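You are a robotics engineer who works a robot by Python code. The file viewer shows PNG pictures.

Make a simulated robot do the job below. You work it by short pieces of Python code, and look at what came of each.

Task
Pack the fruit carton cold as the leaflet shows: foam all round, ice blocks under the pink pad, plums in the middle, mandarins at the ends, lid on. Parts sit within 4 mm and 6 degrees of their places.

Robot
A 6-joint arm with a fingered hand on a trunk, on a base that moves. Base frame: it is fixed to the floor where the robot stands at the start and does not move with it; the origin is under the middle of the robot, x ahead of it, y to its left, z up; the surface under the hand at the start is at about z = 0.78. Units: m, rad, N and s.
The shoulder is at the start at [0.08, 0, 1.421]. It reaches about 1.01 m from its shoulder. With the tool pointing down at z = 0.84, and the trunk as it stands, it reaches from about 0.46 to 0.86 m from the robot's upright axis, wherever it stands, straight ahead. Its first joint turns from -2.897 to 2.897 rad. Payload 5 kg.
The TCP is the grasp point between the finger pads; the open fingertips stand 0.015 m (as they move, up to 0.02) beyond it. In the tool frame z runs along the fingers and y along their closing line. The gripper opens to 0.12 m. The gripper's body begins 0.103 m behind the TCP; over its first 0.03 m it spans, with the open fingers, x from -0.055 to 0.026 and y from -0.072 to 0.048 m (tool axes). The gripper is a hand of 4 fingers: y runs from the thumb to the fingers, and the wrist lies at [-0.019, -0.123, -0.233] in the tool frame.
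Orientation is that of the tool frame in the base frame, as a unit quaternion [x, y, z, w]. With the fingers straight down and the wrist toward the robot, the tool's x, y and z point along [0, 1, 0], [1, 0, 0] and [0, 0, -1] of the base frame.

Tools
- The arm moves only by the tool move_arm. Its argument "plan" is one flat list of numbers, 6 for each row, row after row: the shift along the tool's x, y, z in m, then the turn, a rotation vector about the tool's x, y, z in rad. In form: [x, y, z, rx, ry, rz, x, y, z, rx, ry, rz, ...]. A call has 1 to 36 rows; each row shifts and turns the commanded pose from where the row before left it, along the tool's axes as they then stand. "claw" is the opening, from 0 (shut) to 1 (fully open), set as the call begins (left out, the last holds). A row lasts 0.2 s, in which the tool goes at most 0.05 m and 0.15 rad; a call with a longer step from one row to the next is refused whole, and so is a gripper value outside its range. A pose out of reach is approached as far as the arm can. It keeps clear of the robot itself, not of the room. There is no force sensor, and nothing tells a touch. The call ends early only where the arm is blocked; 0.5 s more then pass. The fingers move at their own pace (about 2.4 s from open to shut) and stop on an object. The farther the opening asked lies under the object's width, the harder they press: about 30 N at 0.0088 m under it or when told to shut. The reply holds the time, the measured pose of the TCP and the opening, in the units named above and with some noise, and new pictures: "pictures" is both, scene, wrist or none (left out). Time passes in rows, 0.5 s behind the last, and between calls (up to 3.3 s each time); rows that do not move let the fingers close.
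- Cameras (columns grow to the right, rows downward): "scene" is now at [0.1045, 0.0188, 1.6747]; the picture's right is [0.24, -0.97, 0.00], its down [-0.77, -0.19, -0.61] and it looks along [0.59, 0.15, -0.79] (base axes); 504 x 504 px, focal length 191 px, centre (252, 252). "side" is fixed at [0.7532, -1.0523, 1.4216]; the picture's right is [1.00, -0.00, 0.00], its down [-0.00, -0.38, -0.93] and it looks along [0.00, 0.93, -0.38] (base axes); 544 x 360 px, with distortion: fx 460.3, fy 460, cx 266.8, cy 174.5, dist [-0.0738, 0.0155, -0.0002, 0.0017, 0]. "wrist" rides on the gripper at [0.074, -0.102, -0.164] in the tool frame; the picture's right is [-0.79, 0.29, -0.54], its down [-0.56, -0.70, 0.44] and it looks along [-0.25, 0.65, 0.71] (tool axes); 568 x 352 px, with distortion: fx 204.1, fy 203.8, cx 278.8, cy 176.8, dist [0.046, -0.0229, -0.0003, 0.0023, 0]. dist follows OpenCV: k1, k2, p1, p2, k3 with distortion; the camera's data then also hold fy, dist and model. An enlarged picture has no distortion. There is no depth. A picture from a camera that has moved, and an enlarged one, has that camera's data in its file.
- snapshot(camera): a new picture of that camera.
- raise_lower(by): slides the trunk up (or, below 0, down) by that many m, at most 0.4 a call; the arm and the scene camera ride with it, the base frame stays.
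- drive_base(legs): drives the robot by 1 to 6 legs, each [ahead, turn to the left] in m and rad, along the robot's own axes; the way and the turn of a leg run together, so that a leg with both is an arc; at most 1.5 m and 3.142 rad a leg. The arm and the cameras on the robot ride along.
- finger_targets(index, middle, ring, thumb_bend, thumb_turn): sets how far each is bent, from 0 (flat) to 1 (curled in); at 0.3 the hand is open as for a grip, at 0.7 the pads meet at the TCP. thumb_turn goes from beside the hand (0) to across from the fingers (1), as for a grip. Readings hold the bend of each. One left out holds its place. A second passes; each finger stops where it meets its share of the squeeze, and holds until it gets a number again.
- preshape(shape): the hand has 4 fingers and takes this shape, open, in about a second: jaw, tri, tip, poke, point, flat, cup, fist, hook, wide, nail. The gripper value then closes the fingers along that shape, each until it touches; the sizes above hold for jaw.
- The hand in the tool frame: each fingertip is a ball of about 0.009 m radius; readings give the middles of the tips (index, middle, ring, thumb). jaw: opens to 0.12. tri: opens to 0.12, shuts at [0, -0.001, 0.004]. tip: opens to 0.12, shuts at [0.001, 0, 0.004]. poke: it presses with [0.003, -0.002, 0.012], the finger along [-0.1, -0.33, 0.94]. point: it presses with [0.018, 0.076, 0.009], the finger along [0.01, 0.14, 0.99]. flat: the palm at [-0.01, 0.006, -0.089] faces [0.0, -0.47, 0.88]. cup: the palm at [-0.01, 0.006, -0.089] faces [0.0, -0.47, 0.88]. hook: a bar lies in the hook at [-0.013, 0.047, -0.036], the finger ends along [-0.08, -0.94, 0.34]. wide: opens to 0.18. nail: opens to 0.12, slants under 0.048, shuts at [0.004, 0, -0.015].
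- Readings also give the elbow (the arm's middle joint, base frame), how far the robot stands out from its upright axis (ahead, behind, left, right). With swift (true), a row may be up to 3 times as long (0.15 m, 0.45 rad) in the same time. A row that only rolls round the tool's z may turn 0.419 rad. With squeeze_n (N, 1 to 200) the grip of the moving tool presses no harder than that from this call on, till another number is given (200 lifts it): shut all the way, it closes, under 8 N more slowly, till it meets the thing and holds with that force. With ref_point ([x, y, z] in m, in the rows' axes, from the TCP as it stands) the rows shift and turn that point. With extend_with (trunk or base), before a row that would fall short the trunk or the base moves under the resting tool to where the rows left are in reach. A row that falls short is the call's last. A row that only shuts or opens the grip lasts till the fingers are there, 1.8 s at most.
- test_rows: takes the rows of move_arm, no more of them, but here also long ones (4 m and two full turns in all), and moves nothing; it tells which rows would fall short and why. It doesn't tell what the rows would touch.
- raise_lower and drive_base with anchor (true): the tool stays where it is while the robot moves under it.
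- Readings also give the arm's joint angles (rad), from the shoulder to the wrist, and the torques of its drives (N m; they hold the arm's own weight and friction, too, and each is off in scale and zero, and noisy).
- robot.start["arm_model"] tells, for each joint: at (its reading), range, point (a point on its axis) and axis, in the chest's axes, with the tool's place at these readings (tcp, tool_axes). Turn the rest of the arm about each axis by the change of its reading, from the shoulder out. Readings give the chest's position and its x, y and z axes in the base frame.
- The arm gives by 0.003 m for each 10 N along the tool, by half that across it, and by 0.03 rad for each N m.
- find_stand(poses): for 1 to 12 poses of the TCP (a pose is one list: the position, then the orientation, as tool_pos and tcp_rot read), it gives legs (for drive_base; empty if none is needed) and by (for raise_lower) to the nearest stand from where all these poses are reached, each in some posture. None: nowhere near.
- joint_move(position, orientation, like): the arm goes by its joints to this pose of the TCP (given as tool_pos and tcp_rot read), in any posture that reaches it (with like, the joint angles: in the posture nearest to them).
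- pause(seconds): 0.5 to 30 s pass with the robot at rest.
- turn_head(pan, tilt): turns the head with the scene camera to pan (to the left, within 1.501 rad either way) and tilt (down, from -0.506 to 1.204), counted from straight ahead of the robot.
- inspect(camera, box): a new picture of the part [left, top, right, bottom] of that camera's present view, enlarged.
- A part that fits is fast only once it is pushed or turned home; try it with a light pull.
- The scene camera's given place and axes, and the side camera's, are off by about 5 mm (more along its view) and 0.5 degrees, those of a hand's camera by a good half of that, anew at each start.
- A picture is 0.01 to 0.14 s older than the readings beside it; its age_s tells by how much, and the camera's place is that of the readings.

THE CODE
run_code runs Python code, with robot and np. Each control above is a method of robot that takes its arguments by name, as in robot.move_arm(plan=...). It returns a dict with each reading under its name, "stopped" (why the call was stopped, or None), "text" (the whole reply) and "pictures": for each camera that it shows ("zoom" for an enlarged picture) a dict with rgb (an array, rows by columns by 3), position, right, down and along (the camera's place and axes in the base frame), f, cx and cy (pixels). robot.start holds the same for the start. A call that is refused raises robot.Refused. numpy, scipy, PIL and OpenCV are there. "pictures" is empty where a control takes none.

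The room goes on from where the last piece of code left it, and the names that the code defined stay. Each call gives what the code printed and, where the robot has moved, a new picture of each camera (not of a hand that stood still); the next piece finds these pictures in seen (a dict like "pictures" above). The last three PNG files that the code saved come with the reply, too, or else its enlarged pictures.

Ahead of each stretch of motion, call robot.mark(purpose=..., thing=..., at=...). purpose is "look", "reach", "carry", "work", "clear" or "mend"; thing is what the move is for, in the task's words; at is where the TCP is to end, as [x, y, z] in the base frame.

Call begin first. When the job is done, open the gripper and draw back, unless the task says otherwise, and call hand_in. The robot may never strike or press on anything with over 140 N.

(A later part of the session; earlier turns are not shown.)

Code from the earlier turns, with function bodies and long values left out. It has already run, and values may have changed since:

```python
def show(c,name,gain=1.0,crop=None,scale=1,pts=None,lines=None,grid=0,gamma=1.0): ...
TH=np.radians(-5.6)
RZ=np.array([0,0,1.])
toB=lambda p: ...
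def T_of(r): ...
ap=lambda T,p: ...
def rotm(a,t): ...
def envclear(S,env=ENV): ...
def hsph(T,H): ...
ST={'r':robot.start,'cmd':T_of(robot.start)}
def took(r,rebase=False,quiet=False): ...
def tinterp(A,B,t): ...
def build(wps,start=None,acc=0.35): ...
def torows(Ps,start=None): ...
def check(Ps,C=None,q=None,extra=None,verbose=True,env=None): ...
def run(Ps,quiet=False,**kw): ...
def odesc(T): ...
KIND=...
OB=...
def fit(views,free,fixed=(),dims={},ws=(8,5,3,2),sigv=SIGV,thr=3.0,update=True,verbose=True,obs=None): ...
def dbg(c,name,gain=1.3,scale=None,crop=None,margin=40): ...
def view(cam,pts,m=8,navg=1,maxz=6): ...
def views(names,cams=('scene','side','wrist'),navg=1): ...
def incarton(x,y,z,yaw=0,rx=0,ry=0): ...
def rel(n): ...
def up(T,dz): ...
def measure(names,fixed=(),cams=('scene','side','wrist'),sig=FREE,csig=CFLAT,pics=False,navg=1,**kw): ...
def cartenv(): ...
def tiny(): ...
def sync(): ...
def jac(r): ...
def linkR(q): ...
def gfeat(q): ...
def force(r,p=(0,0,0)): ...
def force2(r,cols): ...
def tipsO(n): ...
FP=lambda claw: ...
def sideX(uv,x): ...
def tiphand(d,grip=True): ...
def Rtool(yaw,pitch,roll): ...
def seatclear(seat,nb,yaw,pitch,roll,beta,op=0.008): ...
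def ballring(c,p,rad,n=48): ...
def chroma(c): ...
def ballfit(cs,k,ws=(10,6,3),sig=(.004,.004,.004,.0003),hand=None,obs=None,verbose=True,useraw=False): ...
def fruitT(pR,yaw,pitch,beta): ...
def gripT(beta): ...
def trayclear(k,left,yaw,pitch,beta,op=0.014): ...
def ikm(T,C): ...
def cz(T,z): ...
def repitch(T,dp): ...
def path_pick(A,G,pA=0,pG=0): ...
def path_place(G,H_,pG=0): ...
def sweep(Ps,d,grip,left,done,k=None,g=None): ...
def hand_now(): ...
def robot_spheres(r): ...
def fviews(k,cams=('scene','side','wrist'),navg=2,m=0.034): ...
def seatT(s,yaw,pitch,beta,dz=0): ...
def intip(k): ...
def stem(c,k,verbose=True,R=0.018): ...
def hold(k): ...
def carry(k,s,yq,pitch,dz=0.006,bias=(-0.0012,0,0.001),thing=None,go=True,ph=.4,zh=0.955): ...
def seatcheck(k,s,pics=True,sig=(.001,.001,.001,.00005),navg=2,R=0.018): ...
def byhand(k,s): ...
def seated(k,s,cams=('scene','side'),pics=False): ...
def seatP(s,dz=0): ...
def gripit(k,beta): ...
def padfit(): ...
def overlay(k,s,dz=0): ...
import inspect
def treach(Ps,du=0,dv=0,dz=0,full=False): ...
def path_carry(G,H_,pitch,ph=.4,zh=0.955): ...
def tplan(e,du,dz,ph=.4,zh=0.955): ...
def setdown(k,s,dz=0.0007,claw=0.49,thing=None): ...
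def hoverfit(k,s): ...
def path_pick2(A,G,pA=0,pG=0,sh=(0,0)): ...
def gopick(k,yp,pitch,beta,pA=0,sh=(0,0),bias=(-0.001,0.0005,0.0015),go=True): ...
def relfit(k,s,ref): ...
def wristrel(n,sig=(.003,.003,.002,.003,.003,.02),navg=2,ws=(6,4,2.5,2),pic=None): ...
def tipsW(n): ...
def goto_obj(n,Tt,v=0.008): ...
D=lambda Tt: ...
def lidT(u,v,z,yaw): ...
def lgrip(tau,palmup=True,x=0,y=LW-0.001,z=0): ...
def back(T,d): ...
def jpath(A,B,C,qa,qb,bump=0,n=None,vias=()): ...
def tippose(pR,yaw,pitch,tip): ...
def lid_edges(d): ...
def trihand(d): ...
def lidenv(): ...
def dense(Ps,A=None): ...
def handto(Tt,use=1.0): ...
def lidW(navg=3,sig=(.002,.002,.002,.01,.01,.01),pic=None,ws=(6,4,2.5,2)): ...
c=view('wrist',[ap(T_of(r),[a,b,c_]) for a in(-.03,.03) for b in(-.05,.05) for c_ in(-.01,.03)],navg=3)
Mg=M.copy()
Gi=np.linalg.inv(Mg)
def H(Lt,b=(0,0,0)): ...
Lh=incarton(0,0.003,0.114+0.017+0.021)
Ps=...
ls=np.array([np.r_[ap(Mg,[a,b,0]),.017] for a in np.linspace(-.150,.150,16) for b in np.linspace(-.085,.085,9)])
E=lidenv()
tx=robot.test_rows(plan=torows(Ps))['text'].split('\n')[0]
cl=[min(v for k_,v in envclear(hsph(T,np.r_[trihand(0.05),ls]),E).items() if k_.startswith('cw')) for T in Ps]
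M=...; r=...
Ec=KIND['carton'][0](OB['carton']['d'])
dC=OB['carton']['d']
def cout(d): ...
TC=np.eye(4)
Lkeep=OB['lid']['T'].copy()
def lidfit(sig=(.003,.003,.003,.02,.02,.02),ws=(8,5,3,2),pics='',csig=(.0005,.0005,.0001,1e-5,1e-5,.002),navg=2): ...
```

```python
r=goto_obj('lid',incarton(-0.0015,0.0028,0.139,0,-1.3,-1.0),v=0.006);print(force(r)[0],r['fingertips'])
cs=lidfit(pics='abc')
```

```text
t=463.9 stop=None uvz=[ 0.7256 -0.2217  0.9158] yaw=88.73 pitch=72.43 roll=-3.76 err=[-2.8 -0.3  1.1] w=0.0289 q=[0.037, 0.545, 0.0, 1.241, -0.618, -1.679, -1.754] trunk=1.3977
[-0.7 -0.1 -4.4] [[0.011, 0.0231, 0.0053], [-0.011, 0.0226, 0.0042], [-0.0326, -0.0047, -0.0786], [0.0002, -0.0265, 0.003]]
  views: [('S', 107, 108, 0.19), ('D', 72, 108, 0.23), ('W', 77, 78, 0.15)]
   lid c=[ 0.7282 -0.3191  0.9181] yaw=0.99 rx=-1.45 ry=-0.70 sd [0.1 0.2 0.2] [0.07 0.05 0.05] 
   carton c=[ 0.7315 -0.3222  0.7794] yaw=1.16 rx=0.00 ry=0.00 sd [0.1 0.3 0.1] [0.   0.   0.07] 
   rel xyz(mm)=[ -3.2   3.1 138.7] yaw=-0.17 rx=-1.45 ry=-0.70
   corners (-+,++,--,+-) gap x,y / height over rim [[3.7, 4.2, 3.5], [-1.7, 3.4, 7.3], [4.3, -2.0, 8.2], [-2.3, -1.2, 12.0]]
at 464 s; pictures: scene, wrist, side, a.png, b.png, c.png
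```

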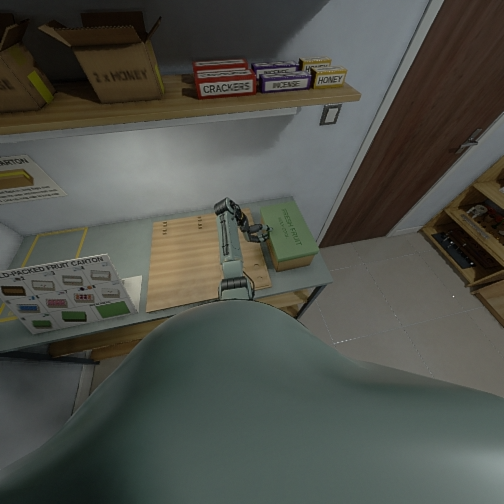

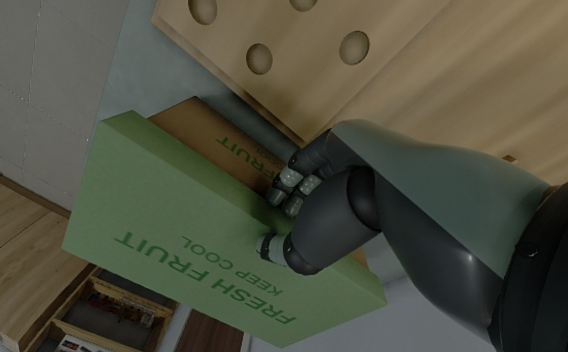

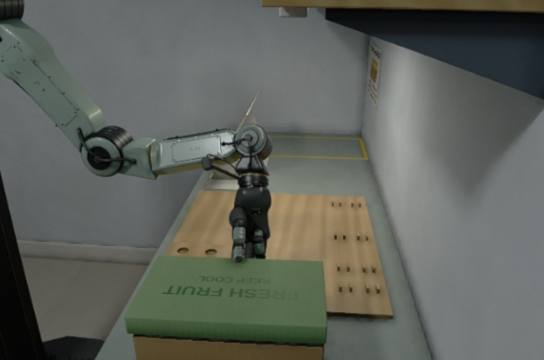

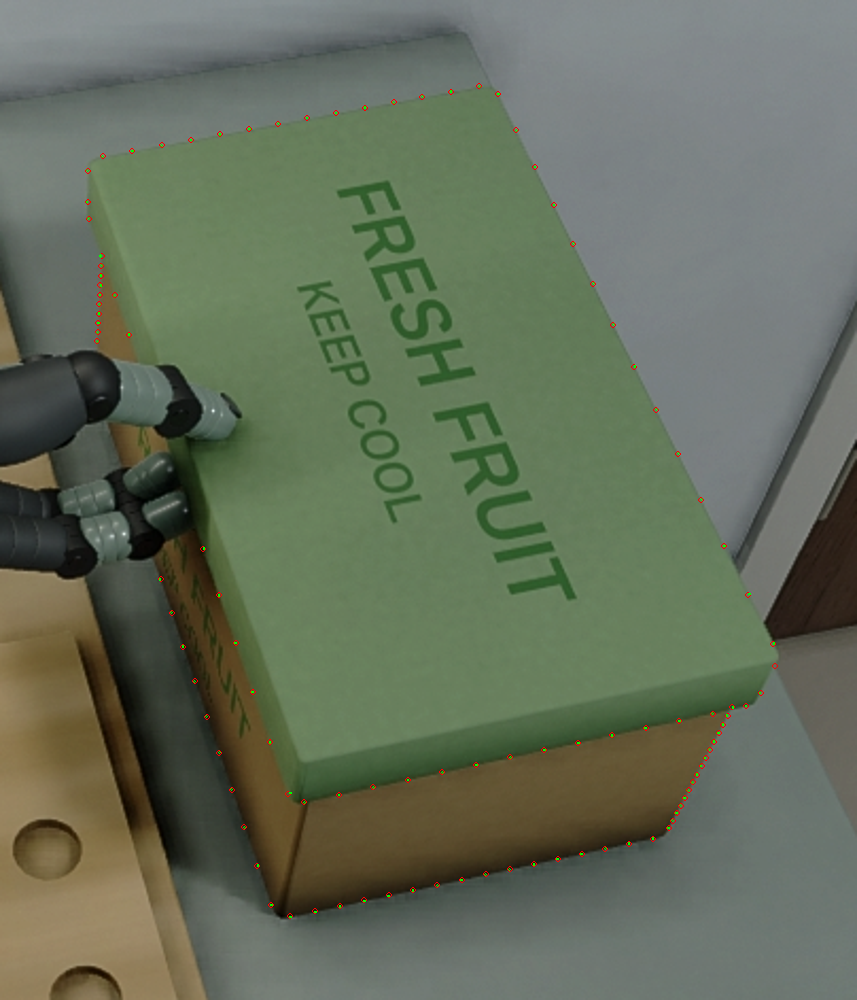

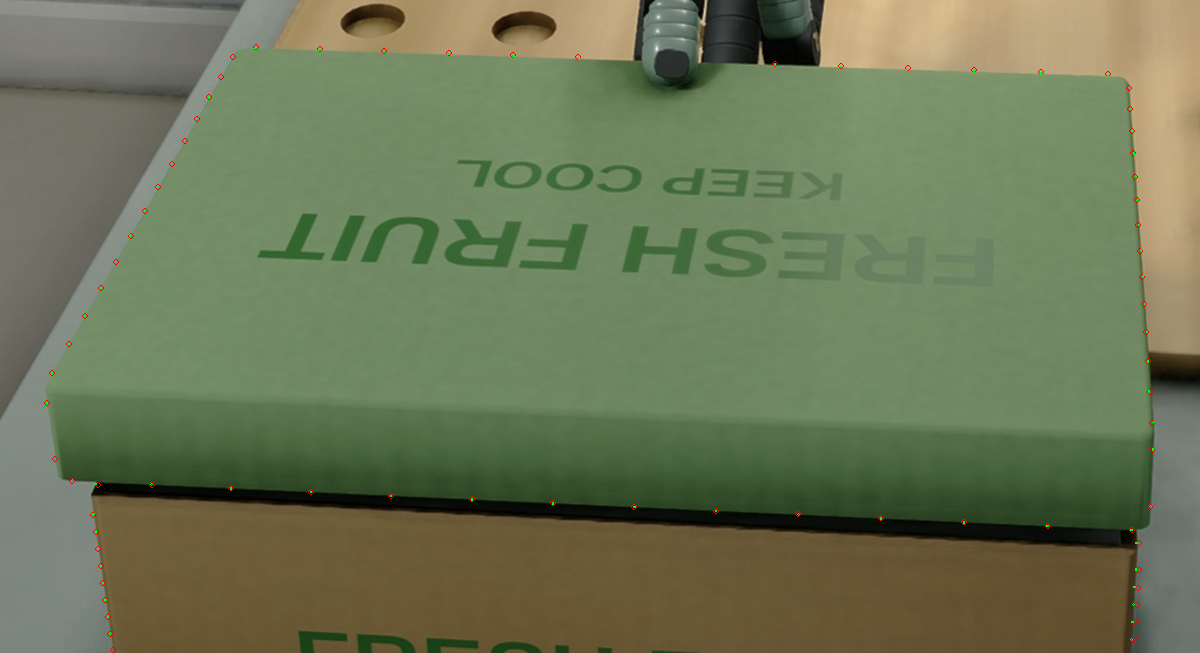

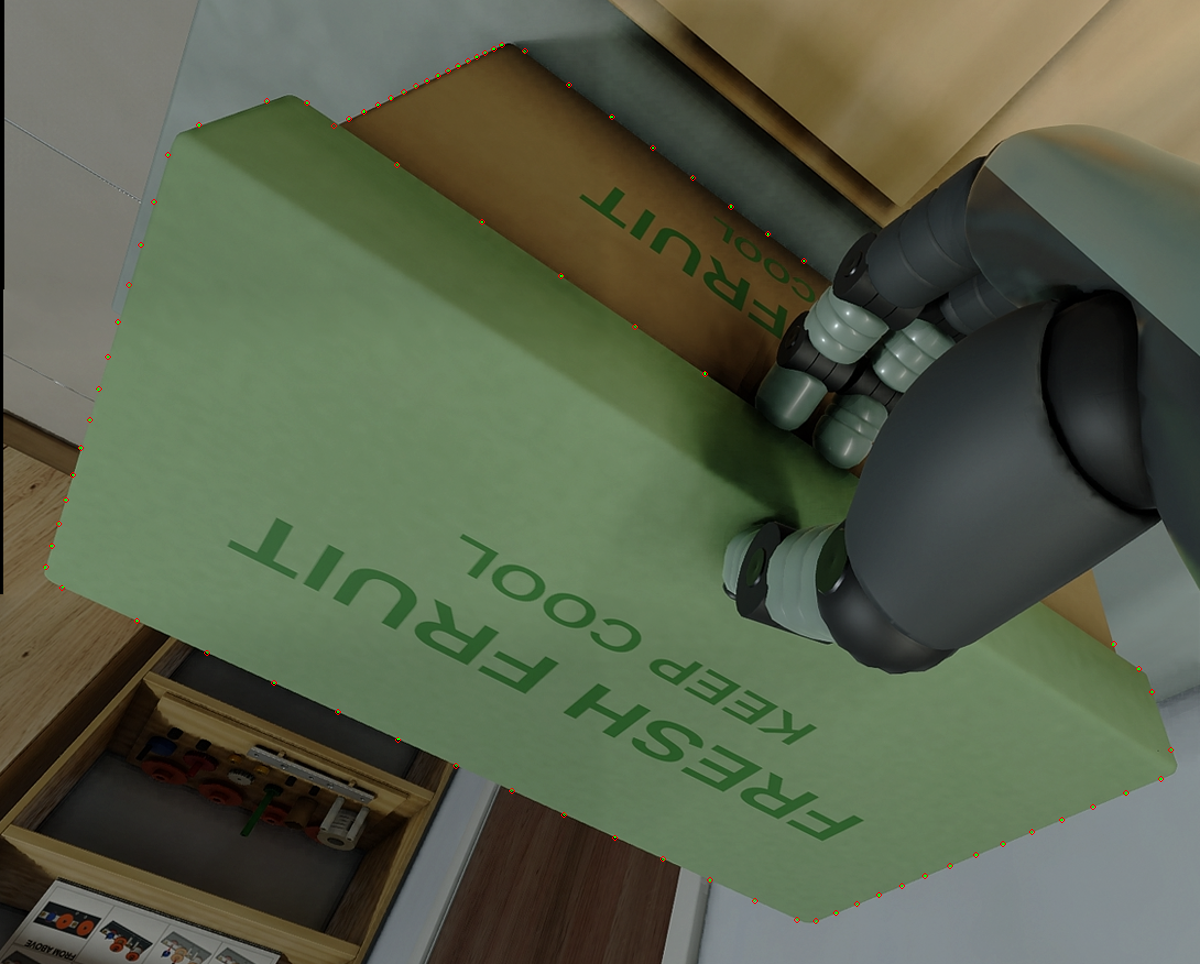

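```python
r=goto_obj('lid',incarton(-0.0012,0.0007,0.1345,-0.03,-1.4,-0.7),v=0.004);print(force(r)[0],r['fingertips'])
cs=lidfit(ws=(6,4,2.5,2),pics='b')
```

```text
t=464.6 stop=None uvz=[ 0.7276 -0.222   0.9112] yaw=88.86 pitch=72.27 roll=-3.79 err=[-2.6  1.8  0.7] w=0.0286 q=[0.038, 0.55, 0.0, 1.218, -0.616, -1.665, -1.747] trunk=1.3977
[-0.5  1.7 -3. ] [[0.011, 0.0231, 0.0053], [-0.011, 0.0226, 0.0042], [-0.0326, -0.0047, -0.0786], [0.0002, -0.0265, 0.003]]
  views: [('S', 108, 109, 0.19), ('D', 71, 107, 0.22), ('W', 79, 79, 0.15)]
   lid c=[ 0.7313 -0.3202  0.9138] yaw=1.33 rx=-1.42 ry=-0.30 sd [0.1 0.2 0.2] [0.07 0.05 0.05] 
   carton c=[ 0.7316 -0.3224  0.7794] yaw=1.16 rx=-0.00 ry=0.00 sd [0.1 0.3 0.1] [0.   0.   0.07] 
   rel xyz(mm)=[ -0.3   2.2 134.4] yaw=0.17 rx=-1.42 ry=-0.30
   corners (-+,++,--,+-) gap x,y / height over rim [[1.5, 2.4, 0.3], [0.5, 3.4, 2.0], [1.0, -0.2, 4.9], [1.0, -1.2, 6.5]]
at 465 s; pictures: scene, wrist, side, b.png
```

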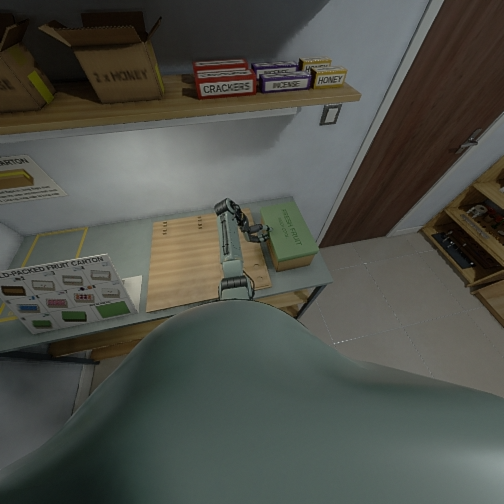

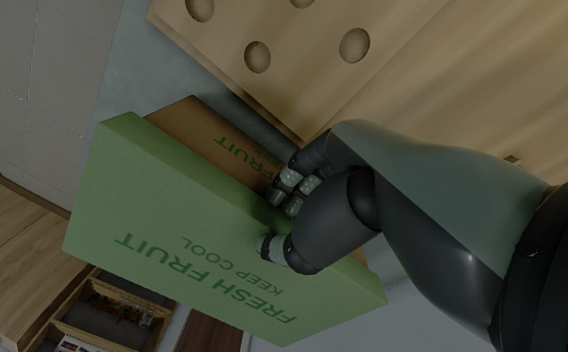

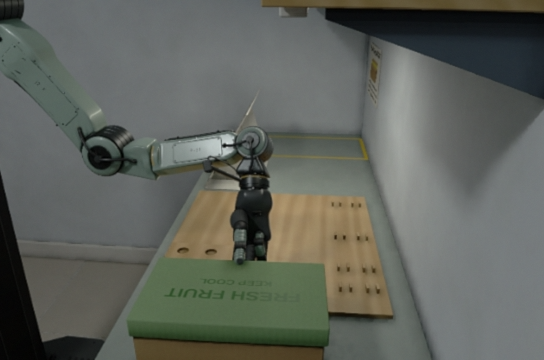

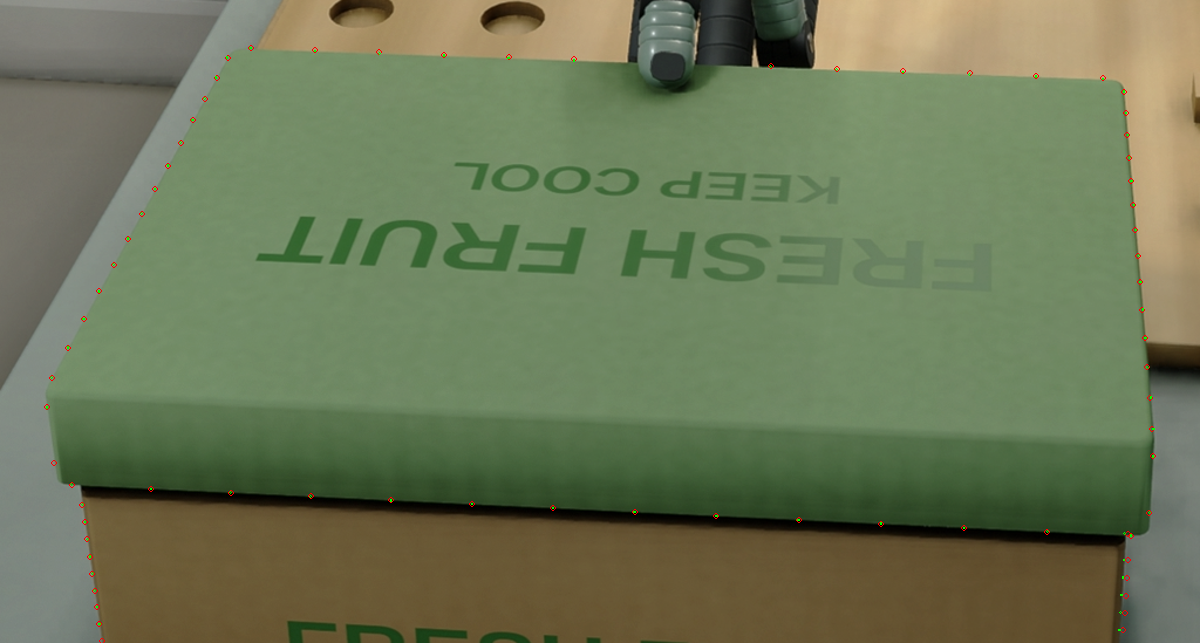

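```python
r=goto_obj('lid',incarton(-0.0004,0.0004,0.1322,0.05,-1.42,-0.3),v=0.004);print(force(r)[0],r['fingertips'])
Lk=OB['lid']['T'].copy();OB['carton']['T']=tinterp(OB['carton']['T'],TC,0.5)
cs=lidfit(ws=(6,4,2.5,2),pics='ab');M=lidW()
```

```text
t=465.0 stop=None uvz=[ 0.7287 -0.2219  0.9108] yaw=88.80 pitch=72.18 roll=-3.68 err=[-1.7  3.6  2.5] w=0.0283 q=[0.04, 0.55, 0.0, 1.218, -0.614, -1.663, -1.747] trunk=1.3977
[-0.1  5.4 -0.6] [[0.011, 0.0231, 0.0053], [-0.011, 0.0226, 0.0042], [-0.0326, -0.0047, -0.0786], [0.0002, -0.0265, 0.003]]
  views: [('S', 108, 109, 0.21), ('D', 70, 106, 0.22), ('W', 76, 77, 0.12)]
   lid c=[ 0.7315 -0.3203  0.9129] yaw=1.48 rx=-1.32 ry=-0.10 sd [0.1 0.2 0.2] [0.07 0.05 0.05] 
   carton c=[ 0.7315 -0.3223  0.7794] yaw=1.21 rx=-0.00 ry=0.00 sd [0.1 0.3 0.1] [0.   0.   0.07] 
   rel xyz(mm)=[  0.    2.  133.5] yaw=0.27 rx=-1.32 ry=-0.10
   corners (-+,++,--,+-) gap x,y / height over rim [[1.4, 2.0, 0.1], [0.6, 3.5, 0.6], [0.5, 0.3, 4.3], [1.5, -1.2, 4.9]]
   edge in tool [ 1.  15.   8.2] rot err [-0.97  1.15 -0.66] tips in lid [[-9.9, 101.1, -23.9], [12.0, 102.3, -22.6], [0.2, 87.3, 24.0]]
at 465 s; pictures: scene, wrist, side, a.png, b.png
```

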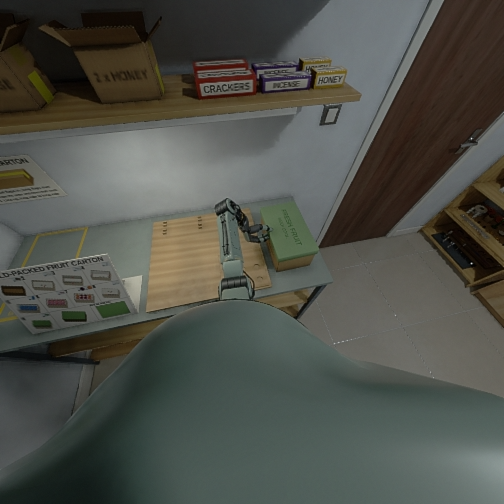

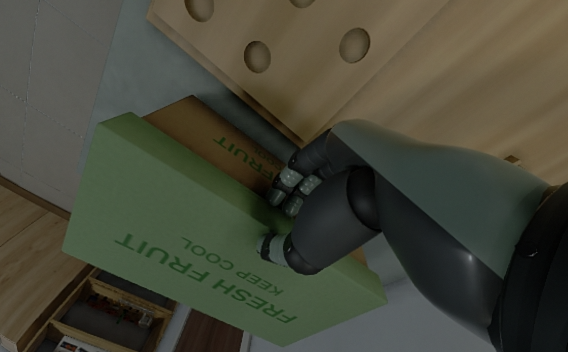

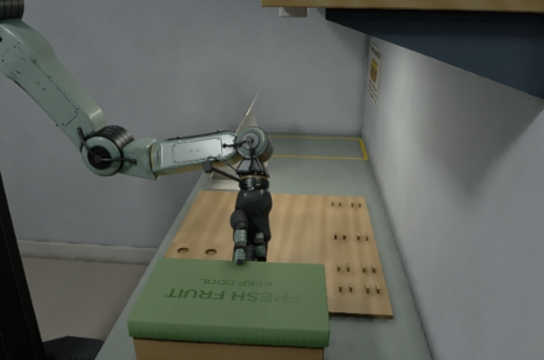

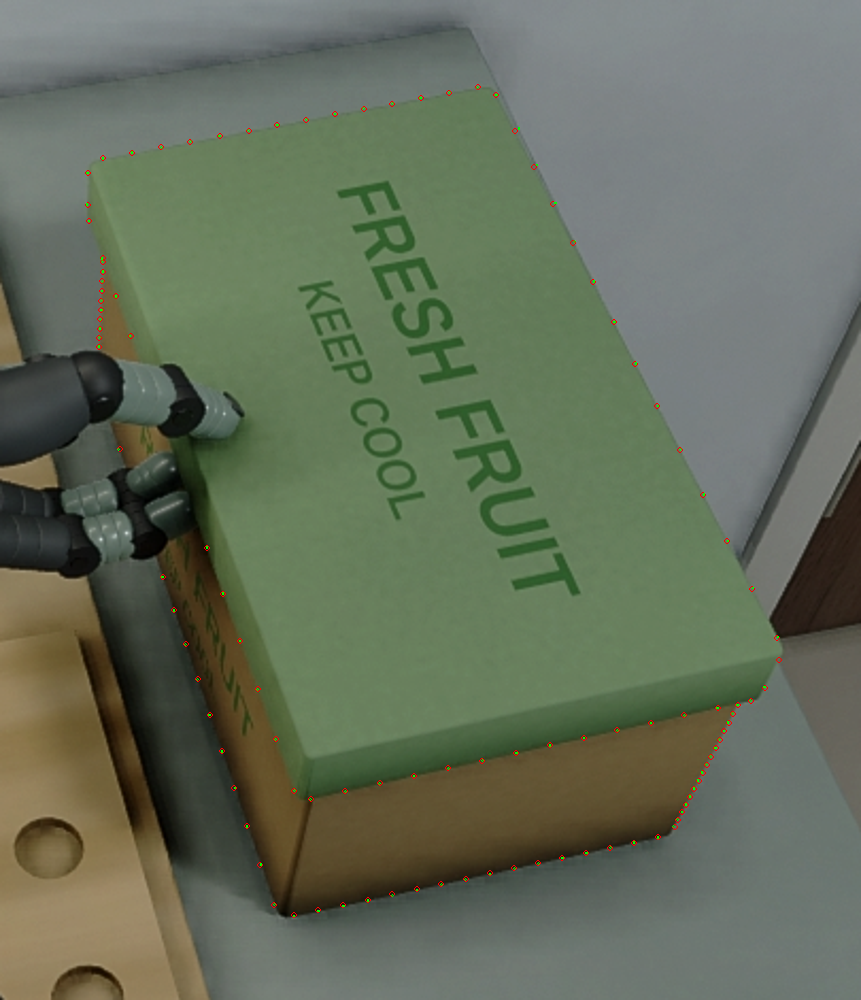

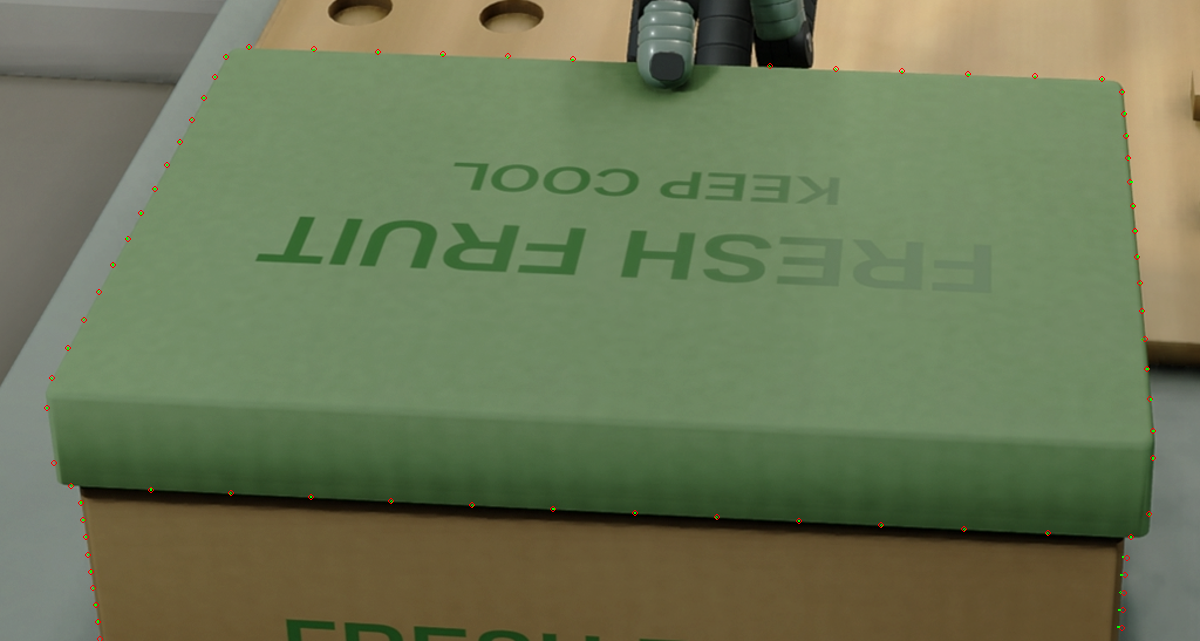

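```python
r=ST['r']
c=view('wrist',[ap(T_of(r),[a,b,c_]) for a in(-.03,.03) for b in(-.05,.05) for c_ in(-.01,.03)],navg=4);show(c,'a.png',2.0,scale=1.3,pts=np.vstack([ballring(c,ap(T_of(r),f),.009)[0][::3] for f in r['fingertips']]))
c=view('scene',[ap(T_of(r),[a,b,c_]) for a in(-.02,.02) for b in(-.035,.045) for c_ in(-.03,.02)],navg=5);show(c,'b.png',2.2,scale=2)
Ci=OB['carton']['T']
c=view('wrist',[ap(Ci,[-.156+a,.091+b,.114+c_]) for a in(-.015,.02) for b in(-.01,.01) for c_ in(-.025,.025)],navg=4);show(c,'c.png',2.0,scale=1.3)
print(force(r),r['joint torques'])
```

```text
(array([-0.1,  5.4, -0.6]), array([0.5, 0.7, 0.7]), array([-0.4, -1. ,  0.4, -0.2, -0.1, -0.9])) [3.37, 22.29, -0.64, 7.1, -1.7, 0.26, 0.08]
at 465 s; pictures: a.png, b.png, c.png
```

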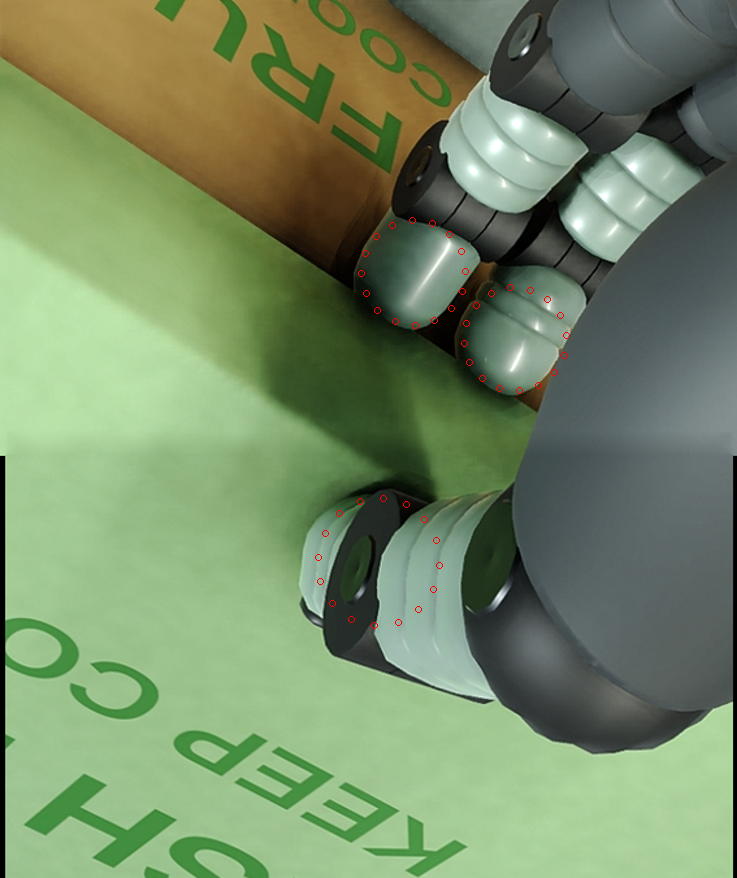

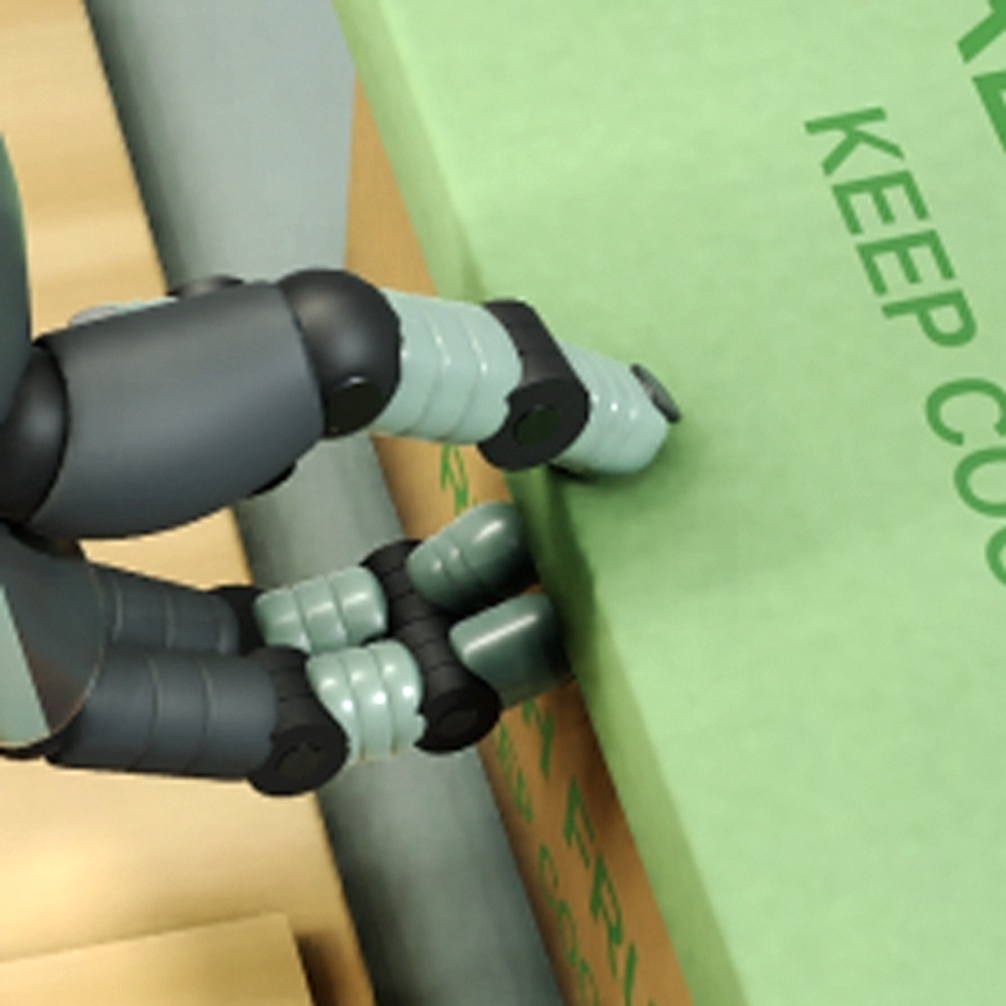

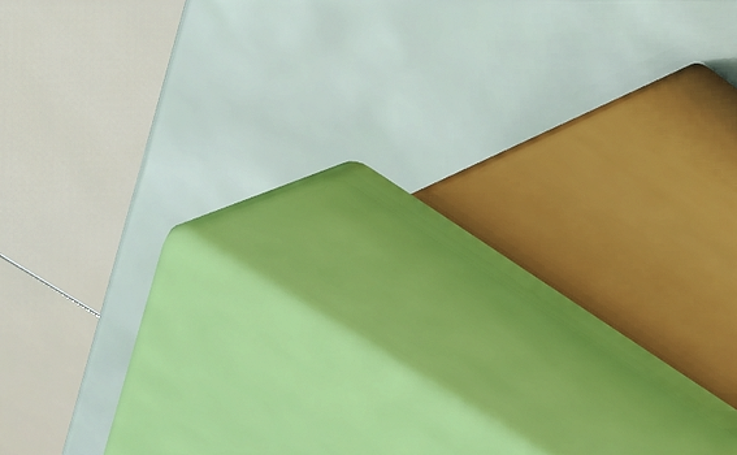

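```python
def about(T,pC,rx=0,ry=0,yaw=0,sh=(0,0,0)):
    """turn T about a point (carton frame) by carton-axis angles, then shift (m, carton axes)"""
    Cc=OB['carton']['T'];R=np.eye(4);R[:3,:3]=rotm(RZ,np.radians(yaw))@rotm(np.array([1.,0,0]),np.radians(rx))@rotm(np.array([0,1.,0]),np.radians(ry))
    R[:3,3]=np.array(pC)-R[:3,:3]@np.array(pC)+np.array(sh);return Cc@R@np.linalg.inv(Cc)@T
G_=np.linalg.inv(T_of(ST['r']))@OB['lid']['T']
T=about(ST['cmd'],[0,0.098,0.114],rx=2.0,yaw=-0.33)
r=run([tinterp(ST['cmd'],T,t) for t in(.15,.4,.7,1,1)],squeeze_n=10);OB['lid']['T']=T_of(r)@G_;print(force(r)[0],r['fingertips'])
cs=lidfit(ws=(10,6,4,2.5,2),pics='ab');M=lidW()
```

```text
t=466.1 stop=None uvz=[ 0.728  -0.2229  0.9101] yaw=88.19 pitch=70.43 roll=-4.53 err=[-2.4  3.2  1.8] w=0.0287 q=[0.051, 0.55, 0.0, 1.234, -0.581, -1.67, -1.759] trunk=1.3977
[ 0.4  3.6 -2.2] [[0.0104, 0.0215, 0.0053], [-0.011, 0.0226, 0.0042], [-0.0326, -0.0047, -0.0786], [0.0007, -0.0277, 0.0044]]
  views: [('S', 105, 107, 0.17), ('D', 69, 105, 0.23), ('W', 76, 77, 0.09)]
   lid c=[ 0.7313 -0.3215  0.9073] yaw=1.32 rx=2.12 ry=0.42 sd [0.1 0.2 0.2] [0.06 0.05 0.05] 
   carton c=[ 0.7315 -0.3225  0.7794] yaw=1.23 rx=-0.00 ry=0.00 sd [0.1 0.3 0.1] [0.   0.   0.07] 
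   rel xyz(mm)=[ -0.2   1.  127.9] yaw=0.09 rx=2.12 ry=0.42
   corners (-+,++,--,+-) gap x,y / height over rim [[1.5, 2.4, 1.5], [0.5, 3.0, -0.8], [1.2, -0.3, -5.3], [0.8, -0.8, -7.6]]
   edge in tool [-0.2 14.8  6.9] rot err [-2.75  1.77 -1.42] tips in lid [[-10.5, 99.2, -23.3], [10.9, 101.0, -23.3], [-2.1, 85.7, 24.3]]
at 466 s; pictures: scene, wrist, side, a.png, b.png
```

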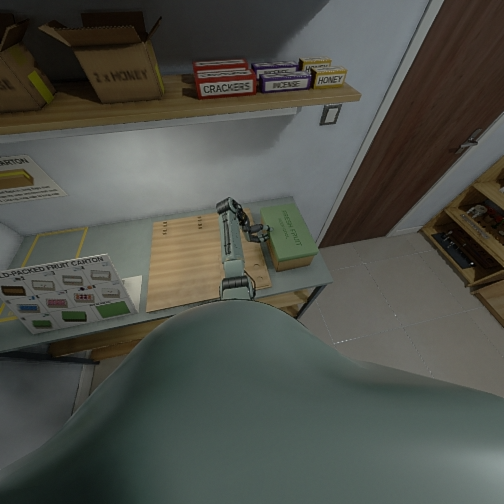

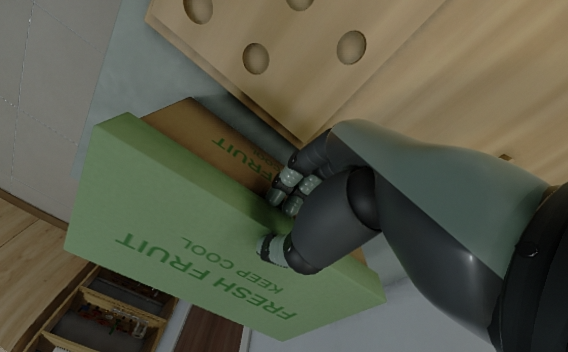

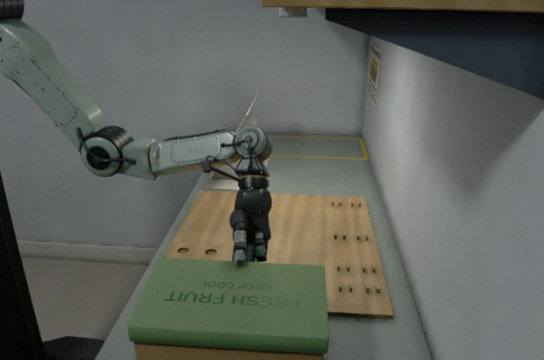

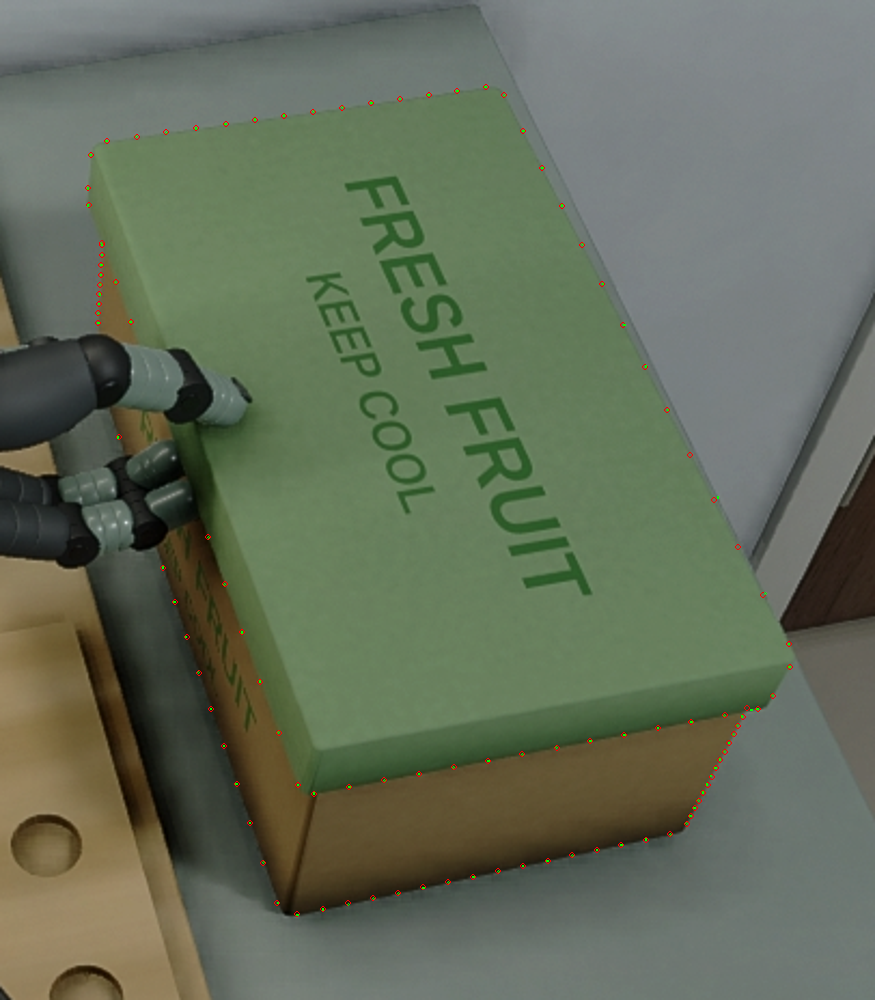

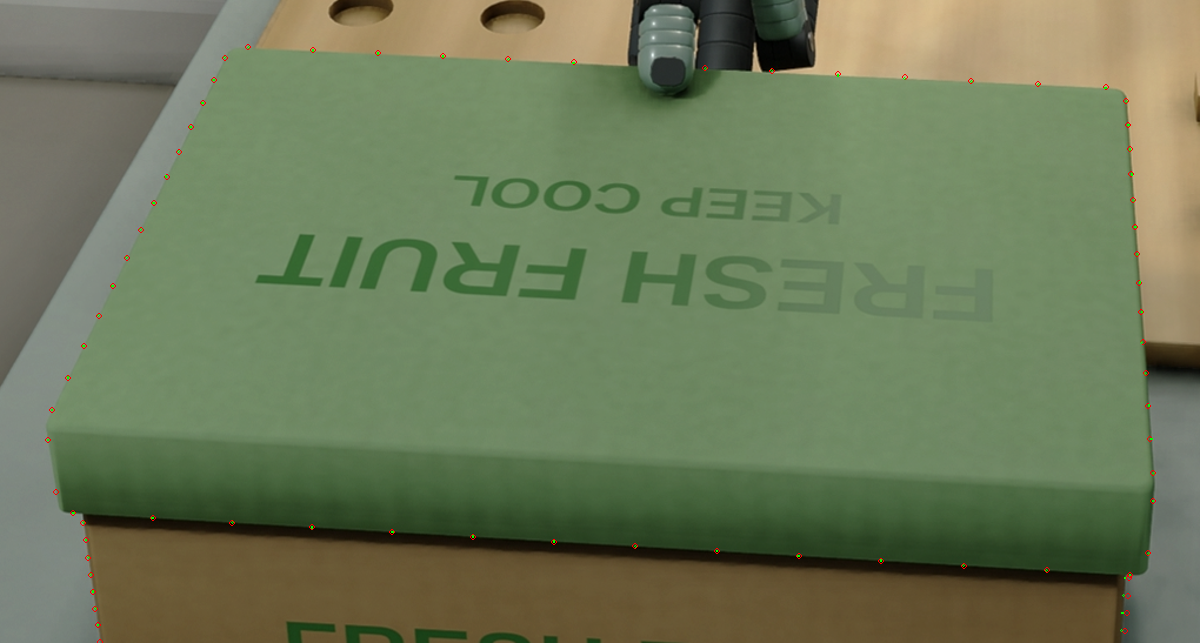

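```python
G_=np.linalg.inv(T_of(ST['r']))@OB['lid']['T']
T1=about(ST['cmd'],[0,-0.092,0.107],rx=-1.5,ry=-0.2,sh=(0,0.0012,-0.002));T2=up(T1,-0.012)
r=run(build([(T1,0.002,0.005),(T2,0,0.006)]));OB['lid']['T']=T_of(r)@G_;print(force(r)[0],r['fingertips'])
cs=lidfit(ws=(12,8,5,3,2),pics='ab');M=lidW()
```

```text
t=467.2 stop=None uvz=[ 0.728  -0.222   0.8918] yaw=87.21 pitch=71.64 roll=-5.35 err=[-2.2  2.4  2.5] w=0.028 q=[0.044, 0.543, 0.0, 1.18, -0.6, -1.62, -1.717] trunk=1.3976
[-0.5  3.8 -1.8] [[0.0117, 0.0229, 0.0048], [-0.0113, 0.0225, 0.0051], [-0.0326, -0.0047, -0.0786], [0.0007, -0.0277, 0.0044]]
  views: [('S', 97, 105, 0.2), ('D', 60, 101, 0.19), ('W', 75, 75, 0.11)]
   lid c=[ 0.7313 -0.3209  0.8919] yaw=1.33 rx=0.44 ry=0.22 sd [0.1 0.2 0.2] [0.07 0.05 0.05] 
   carton c=[ 0.7315 -0.3224  0.7794] yaw=1.24 rx=-0.00 ry=0.00 sd [0.1 0.3 0.1] [0.   0.   0.07] 
   rel xyz(mm)=[ -0.2   1.5 112.5] yaw=0.09 rx=0.44 ry=0.22
   corners (-+,++,--,+-) gap x,y / height over rim [[1.4, 2.6, -17.2], [0.6, 3.1, -18.4], [1.1, -0.3, -18.6], [0.9, -0.8, -19.8]]
   edge in tool [-1.1 15.2  7.3] rot err [-2.32  1.51 -1.49] tips in lid [[-12.7, 100.4, -24.1], [10.3, 100.4, -23.0], [-3.0, 85.6, 24.6]]
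at 467 s; pictures: scene, wrist, side, a.png, b.png
```

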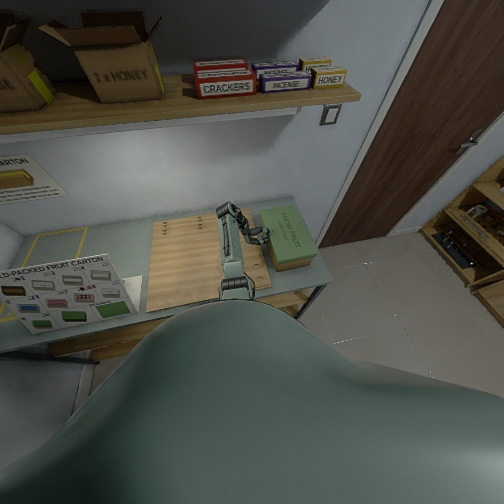

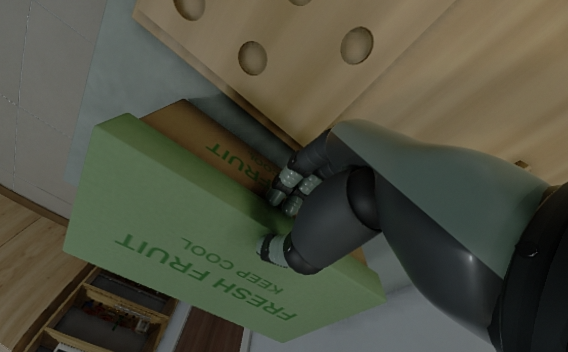

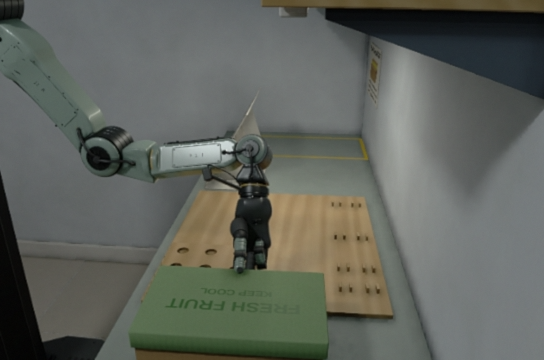

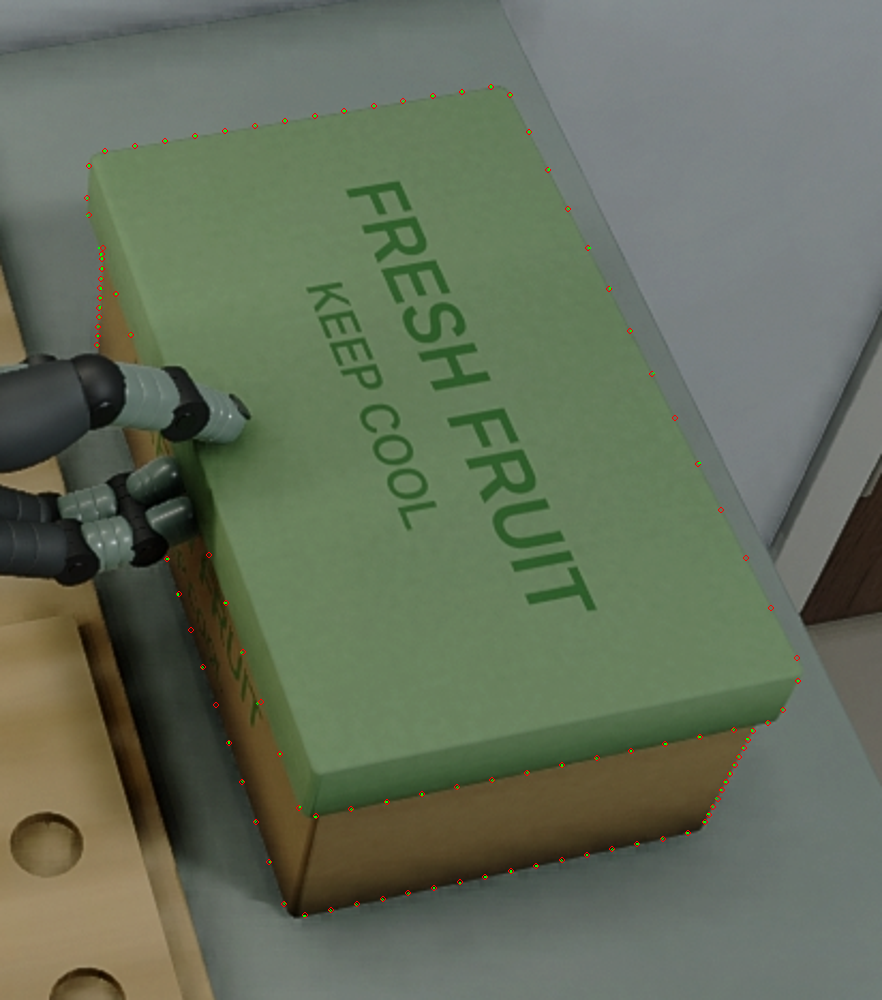

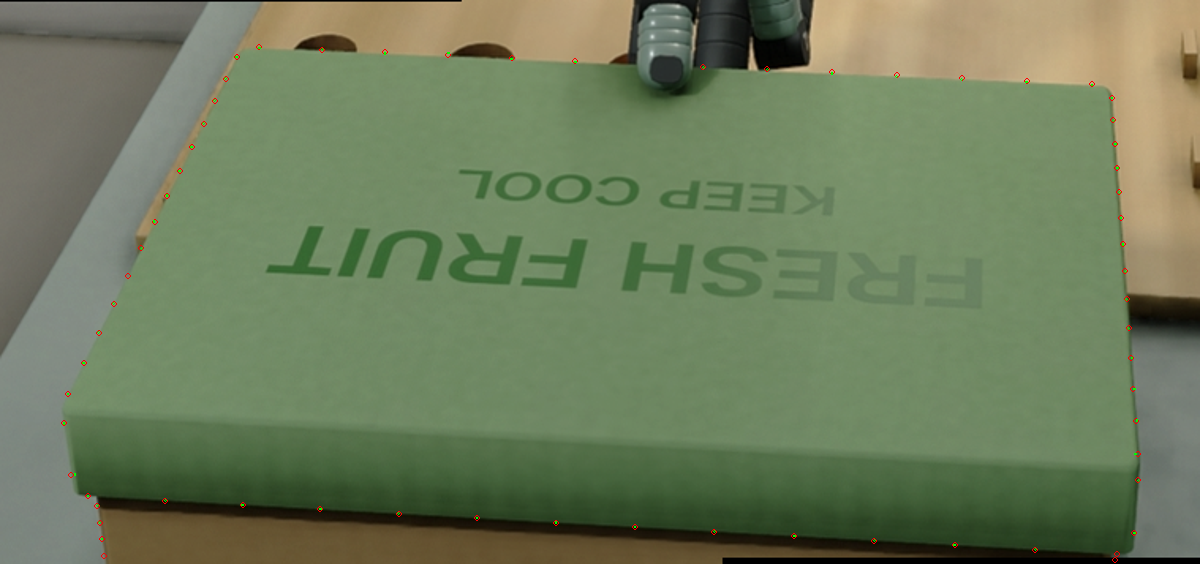

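```python
G_=np.linalg.inv(T_of(ST['r']))@OB['lid']['T']
T1=about(ST['cmd'],[0,0.097,0.1],rx=-0.3,sh=(0,0.0004,-0.0135))
r=run(build([(T1,0,0.005)]));OB['lid']['T']=T_of(r)@G_;print(force(r)[0],r['fingertips'])
cs=lidfit(ws=(10,6,4,2.5,2),pics='ab');M=lidW()
```

```text
t=468.1 stop=None uvz=[ 0.7286 -0.2218  0.8805] yaw=87.22 pitch=71.97 roll=-5.10 err=[-1.7  2.2  4.7] w=0.0277 q=[0.04, 0.545, 0.0, 1.134, -0.609, -1.588, -1.689] trunk=1.3987
[-0.2  1.4  1.3] [[0.0104, 0.0217, 0.0057], [-0.0109, 0.023, 0.0037], [-0.0326, -0.0047, -0.0786], [0.0007, -0.0277, 0.0044]]
  views: [('S', 93, 102, 0.13), ('D', 53, 98, 0.25), ('W', 71, 72, 0.13)]
   lid c=[ 0.7311 -0.3208  0.8815] yaw=1.38 rx=-0.03 ry=-0.05 sd [0.1 0.3 0.2] [0.07 0.06 0.06] 
   carton c=[ 0.7315 -0.3226  0.7794] yaw=1.27 rx=-0.00 ry=0.00 sd [0.2 0.3 0.1] [0.   0.   0.07] 
   rel xyz(mm)=[ -0.4   1.8 102.2] yaw=0.10 rx=-0.03 ry=-0.05
   corners (-+,++,--,+-) gap x,y / height over rim [[1.5, 2.6, -29.0], [0.5, 3.2, -28.7], [1.2, -0.3, -28.9], [0.8, -0.9, -28.7]]
   edge in tool [-0.4 13.9  7.6] rot err [-2.15  1.05 -1.21] tips in lid [[-10.7, 100.0, -24.2], [10.6, 102.5, -24.2], [-2.1, 86.2, 23.5]]
at 468 s; pictures: scene, wrist, side, a.png, b.png
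```

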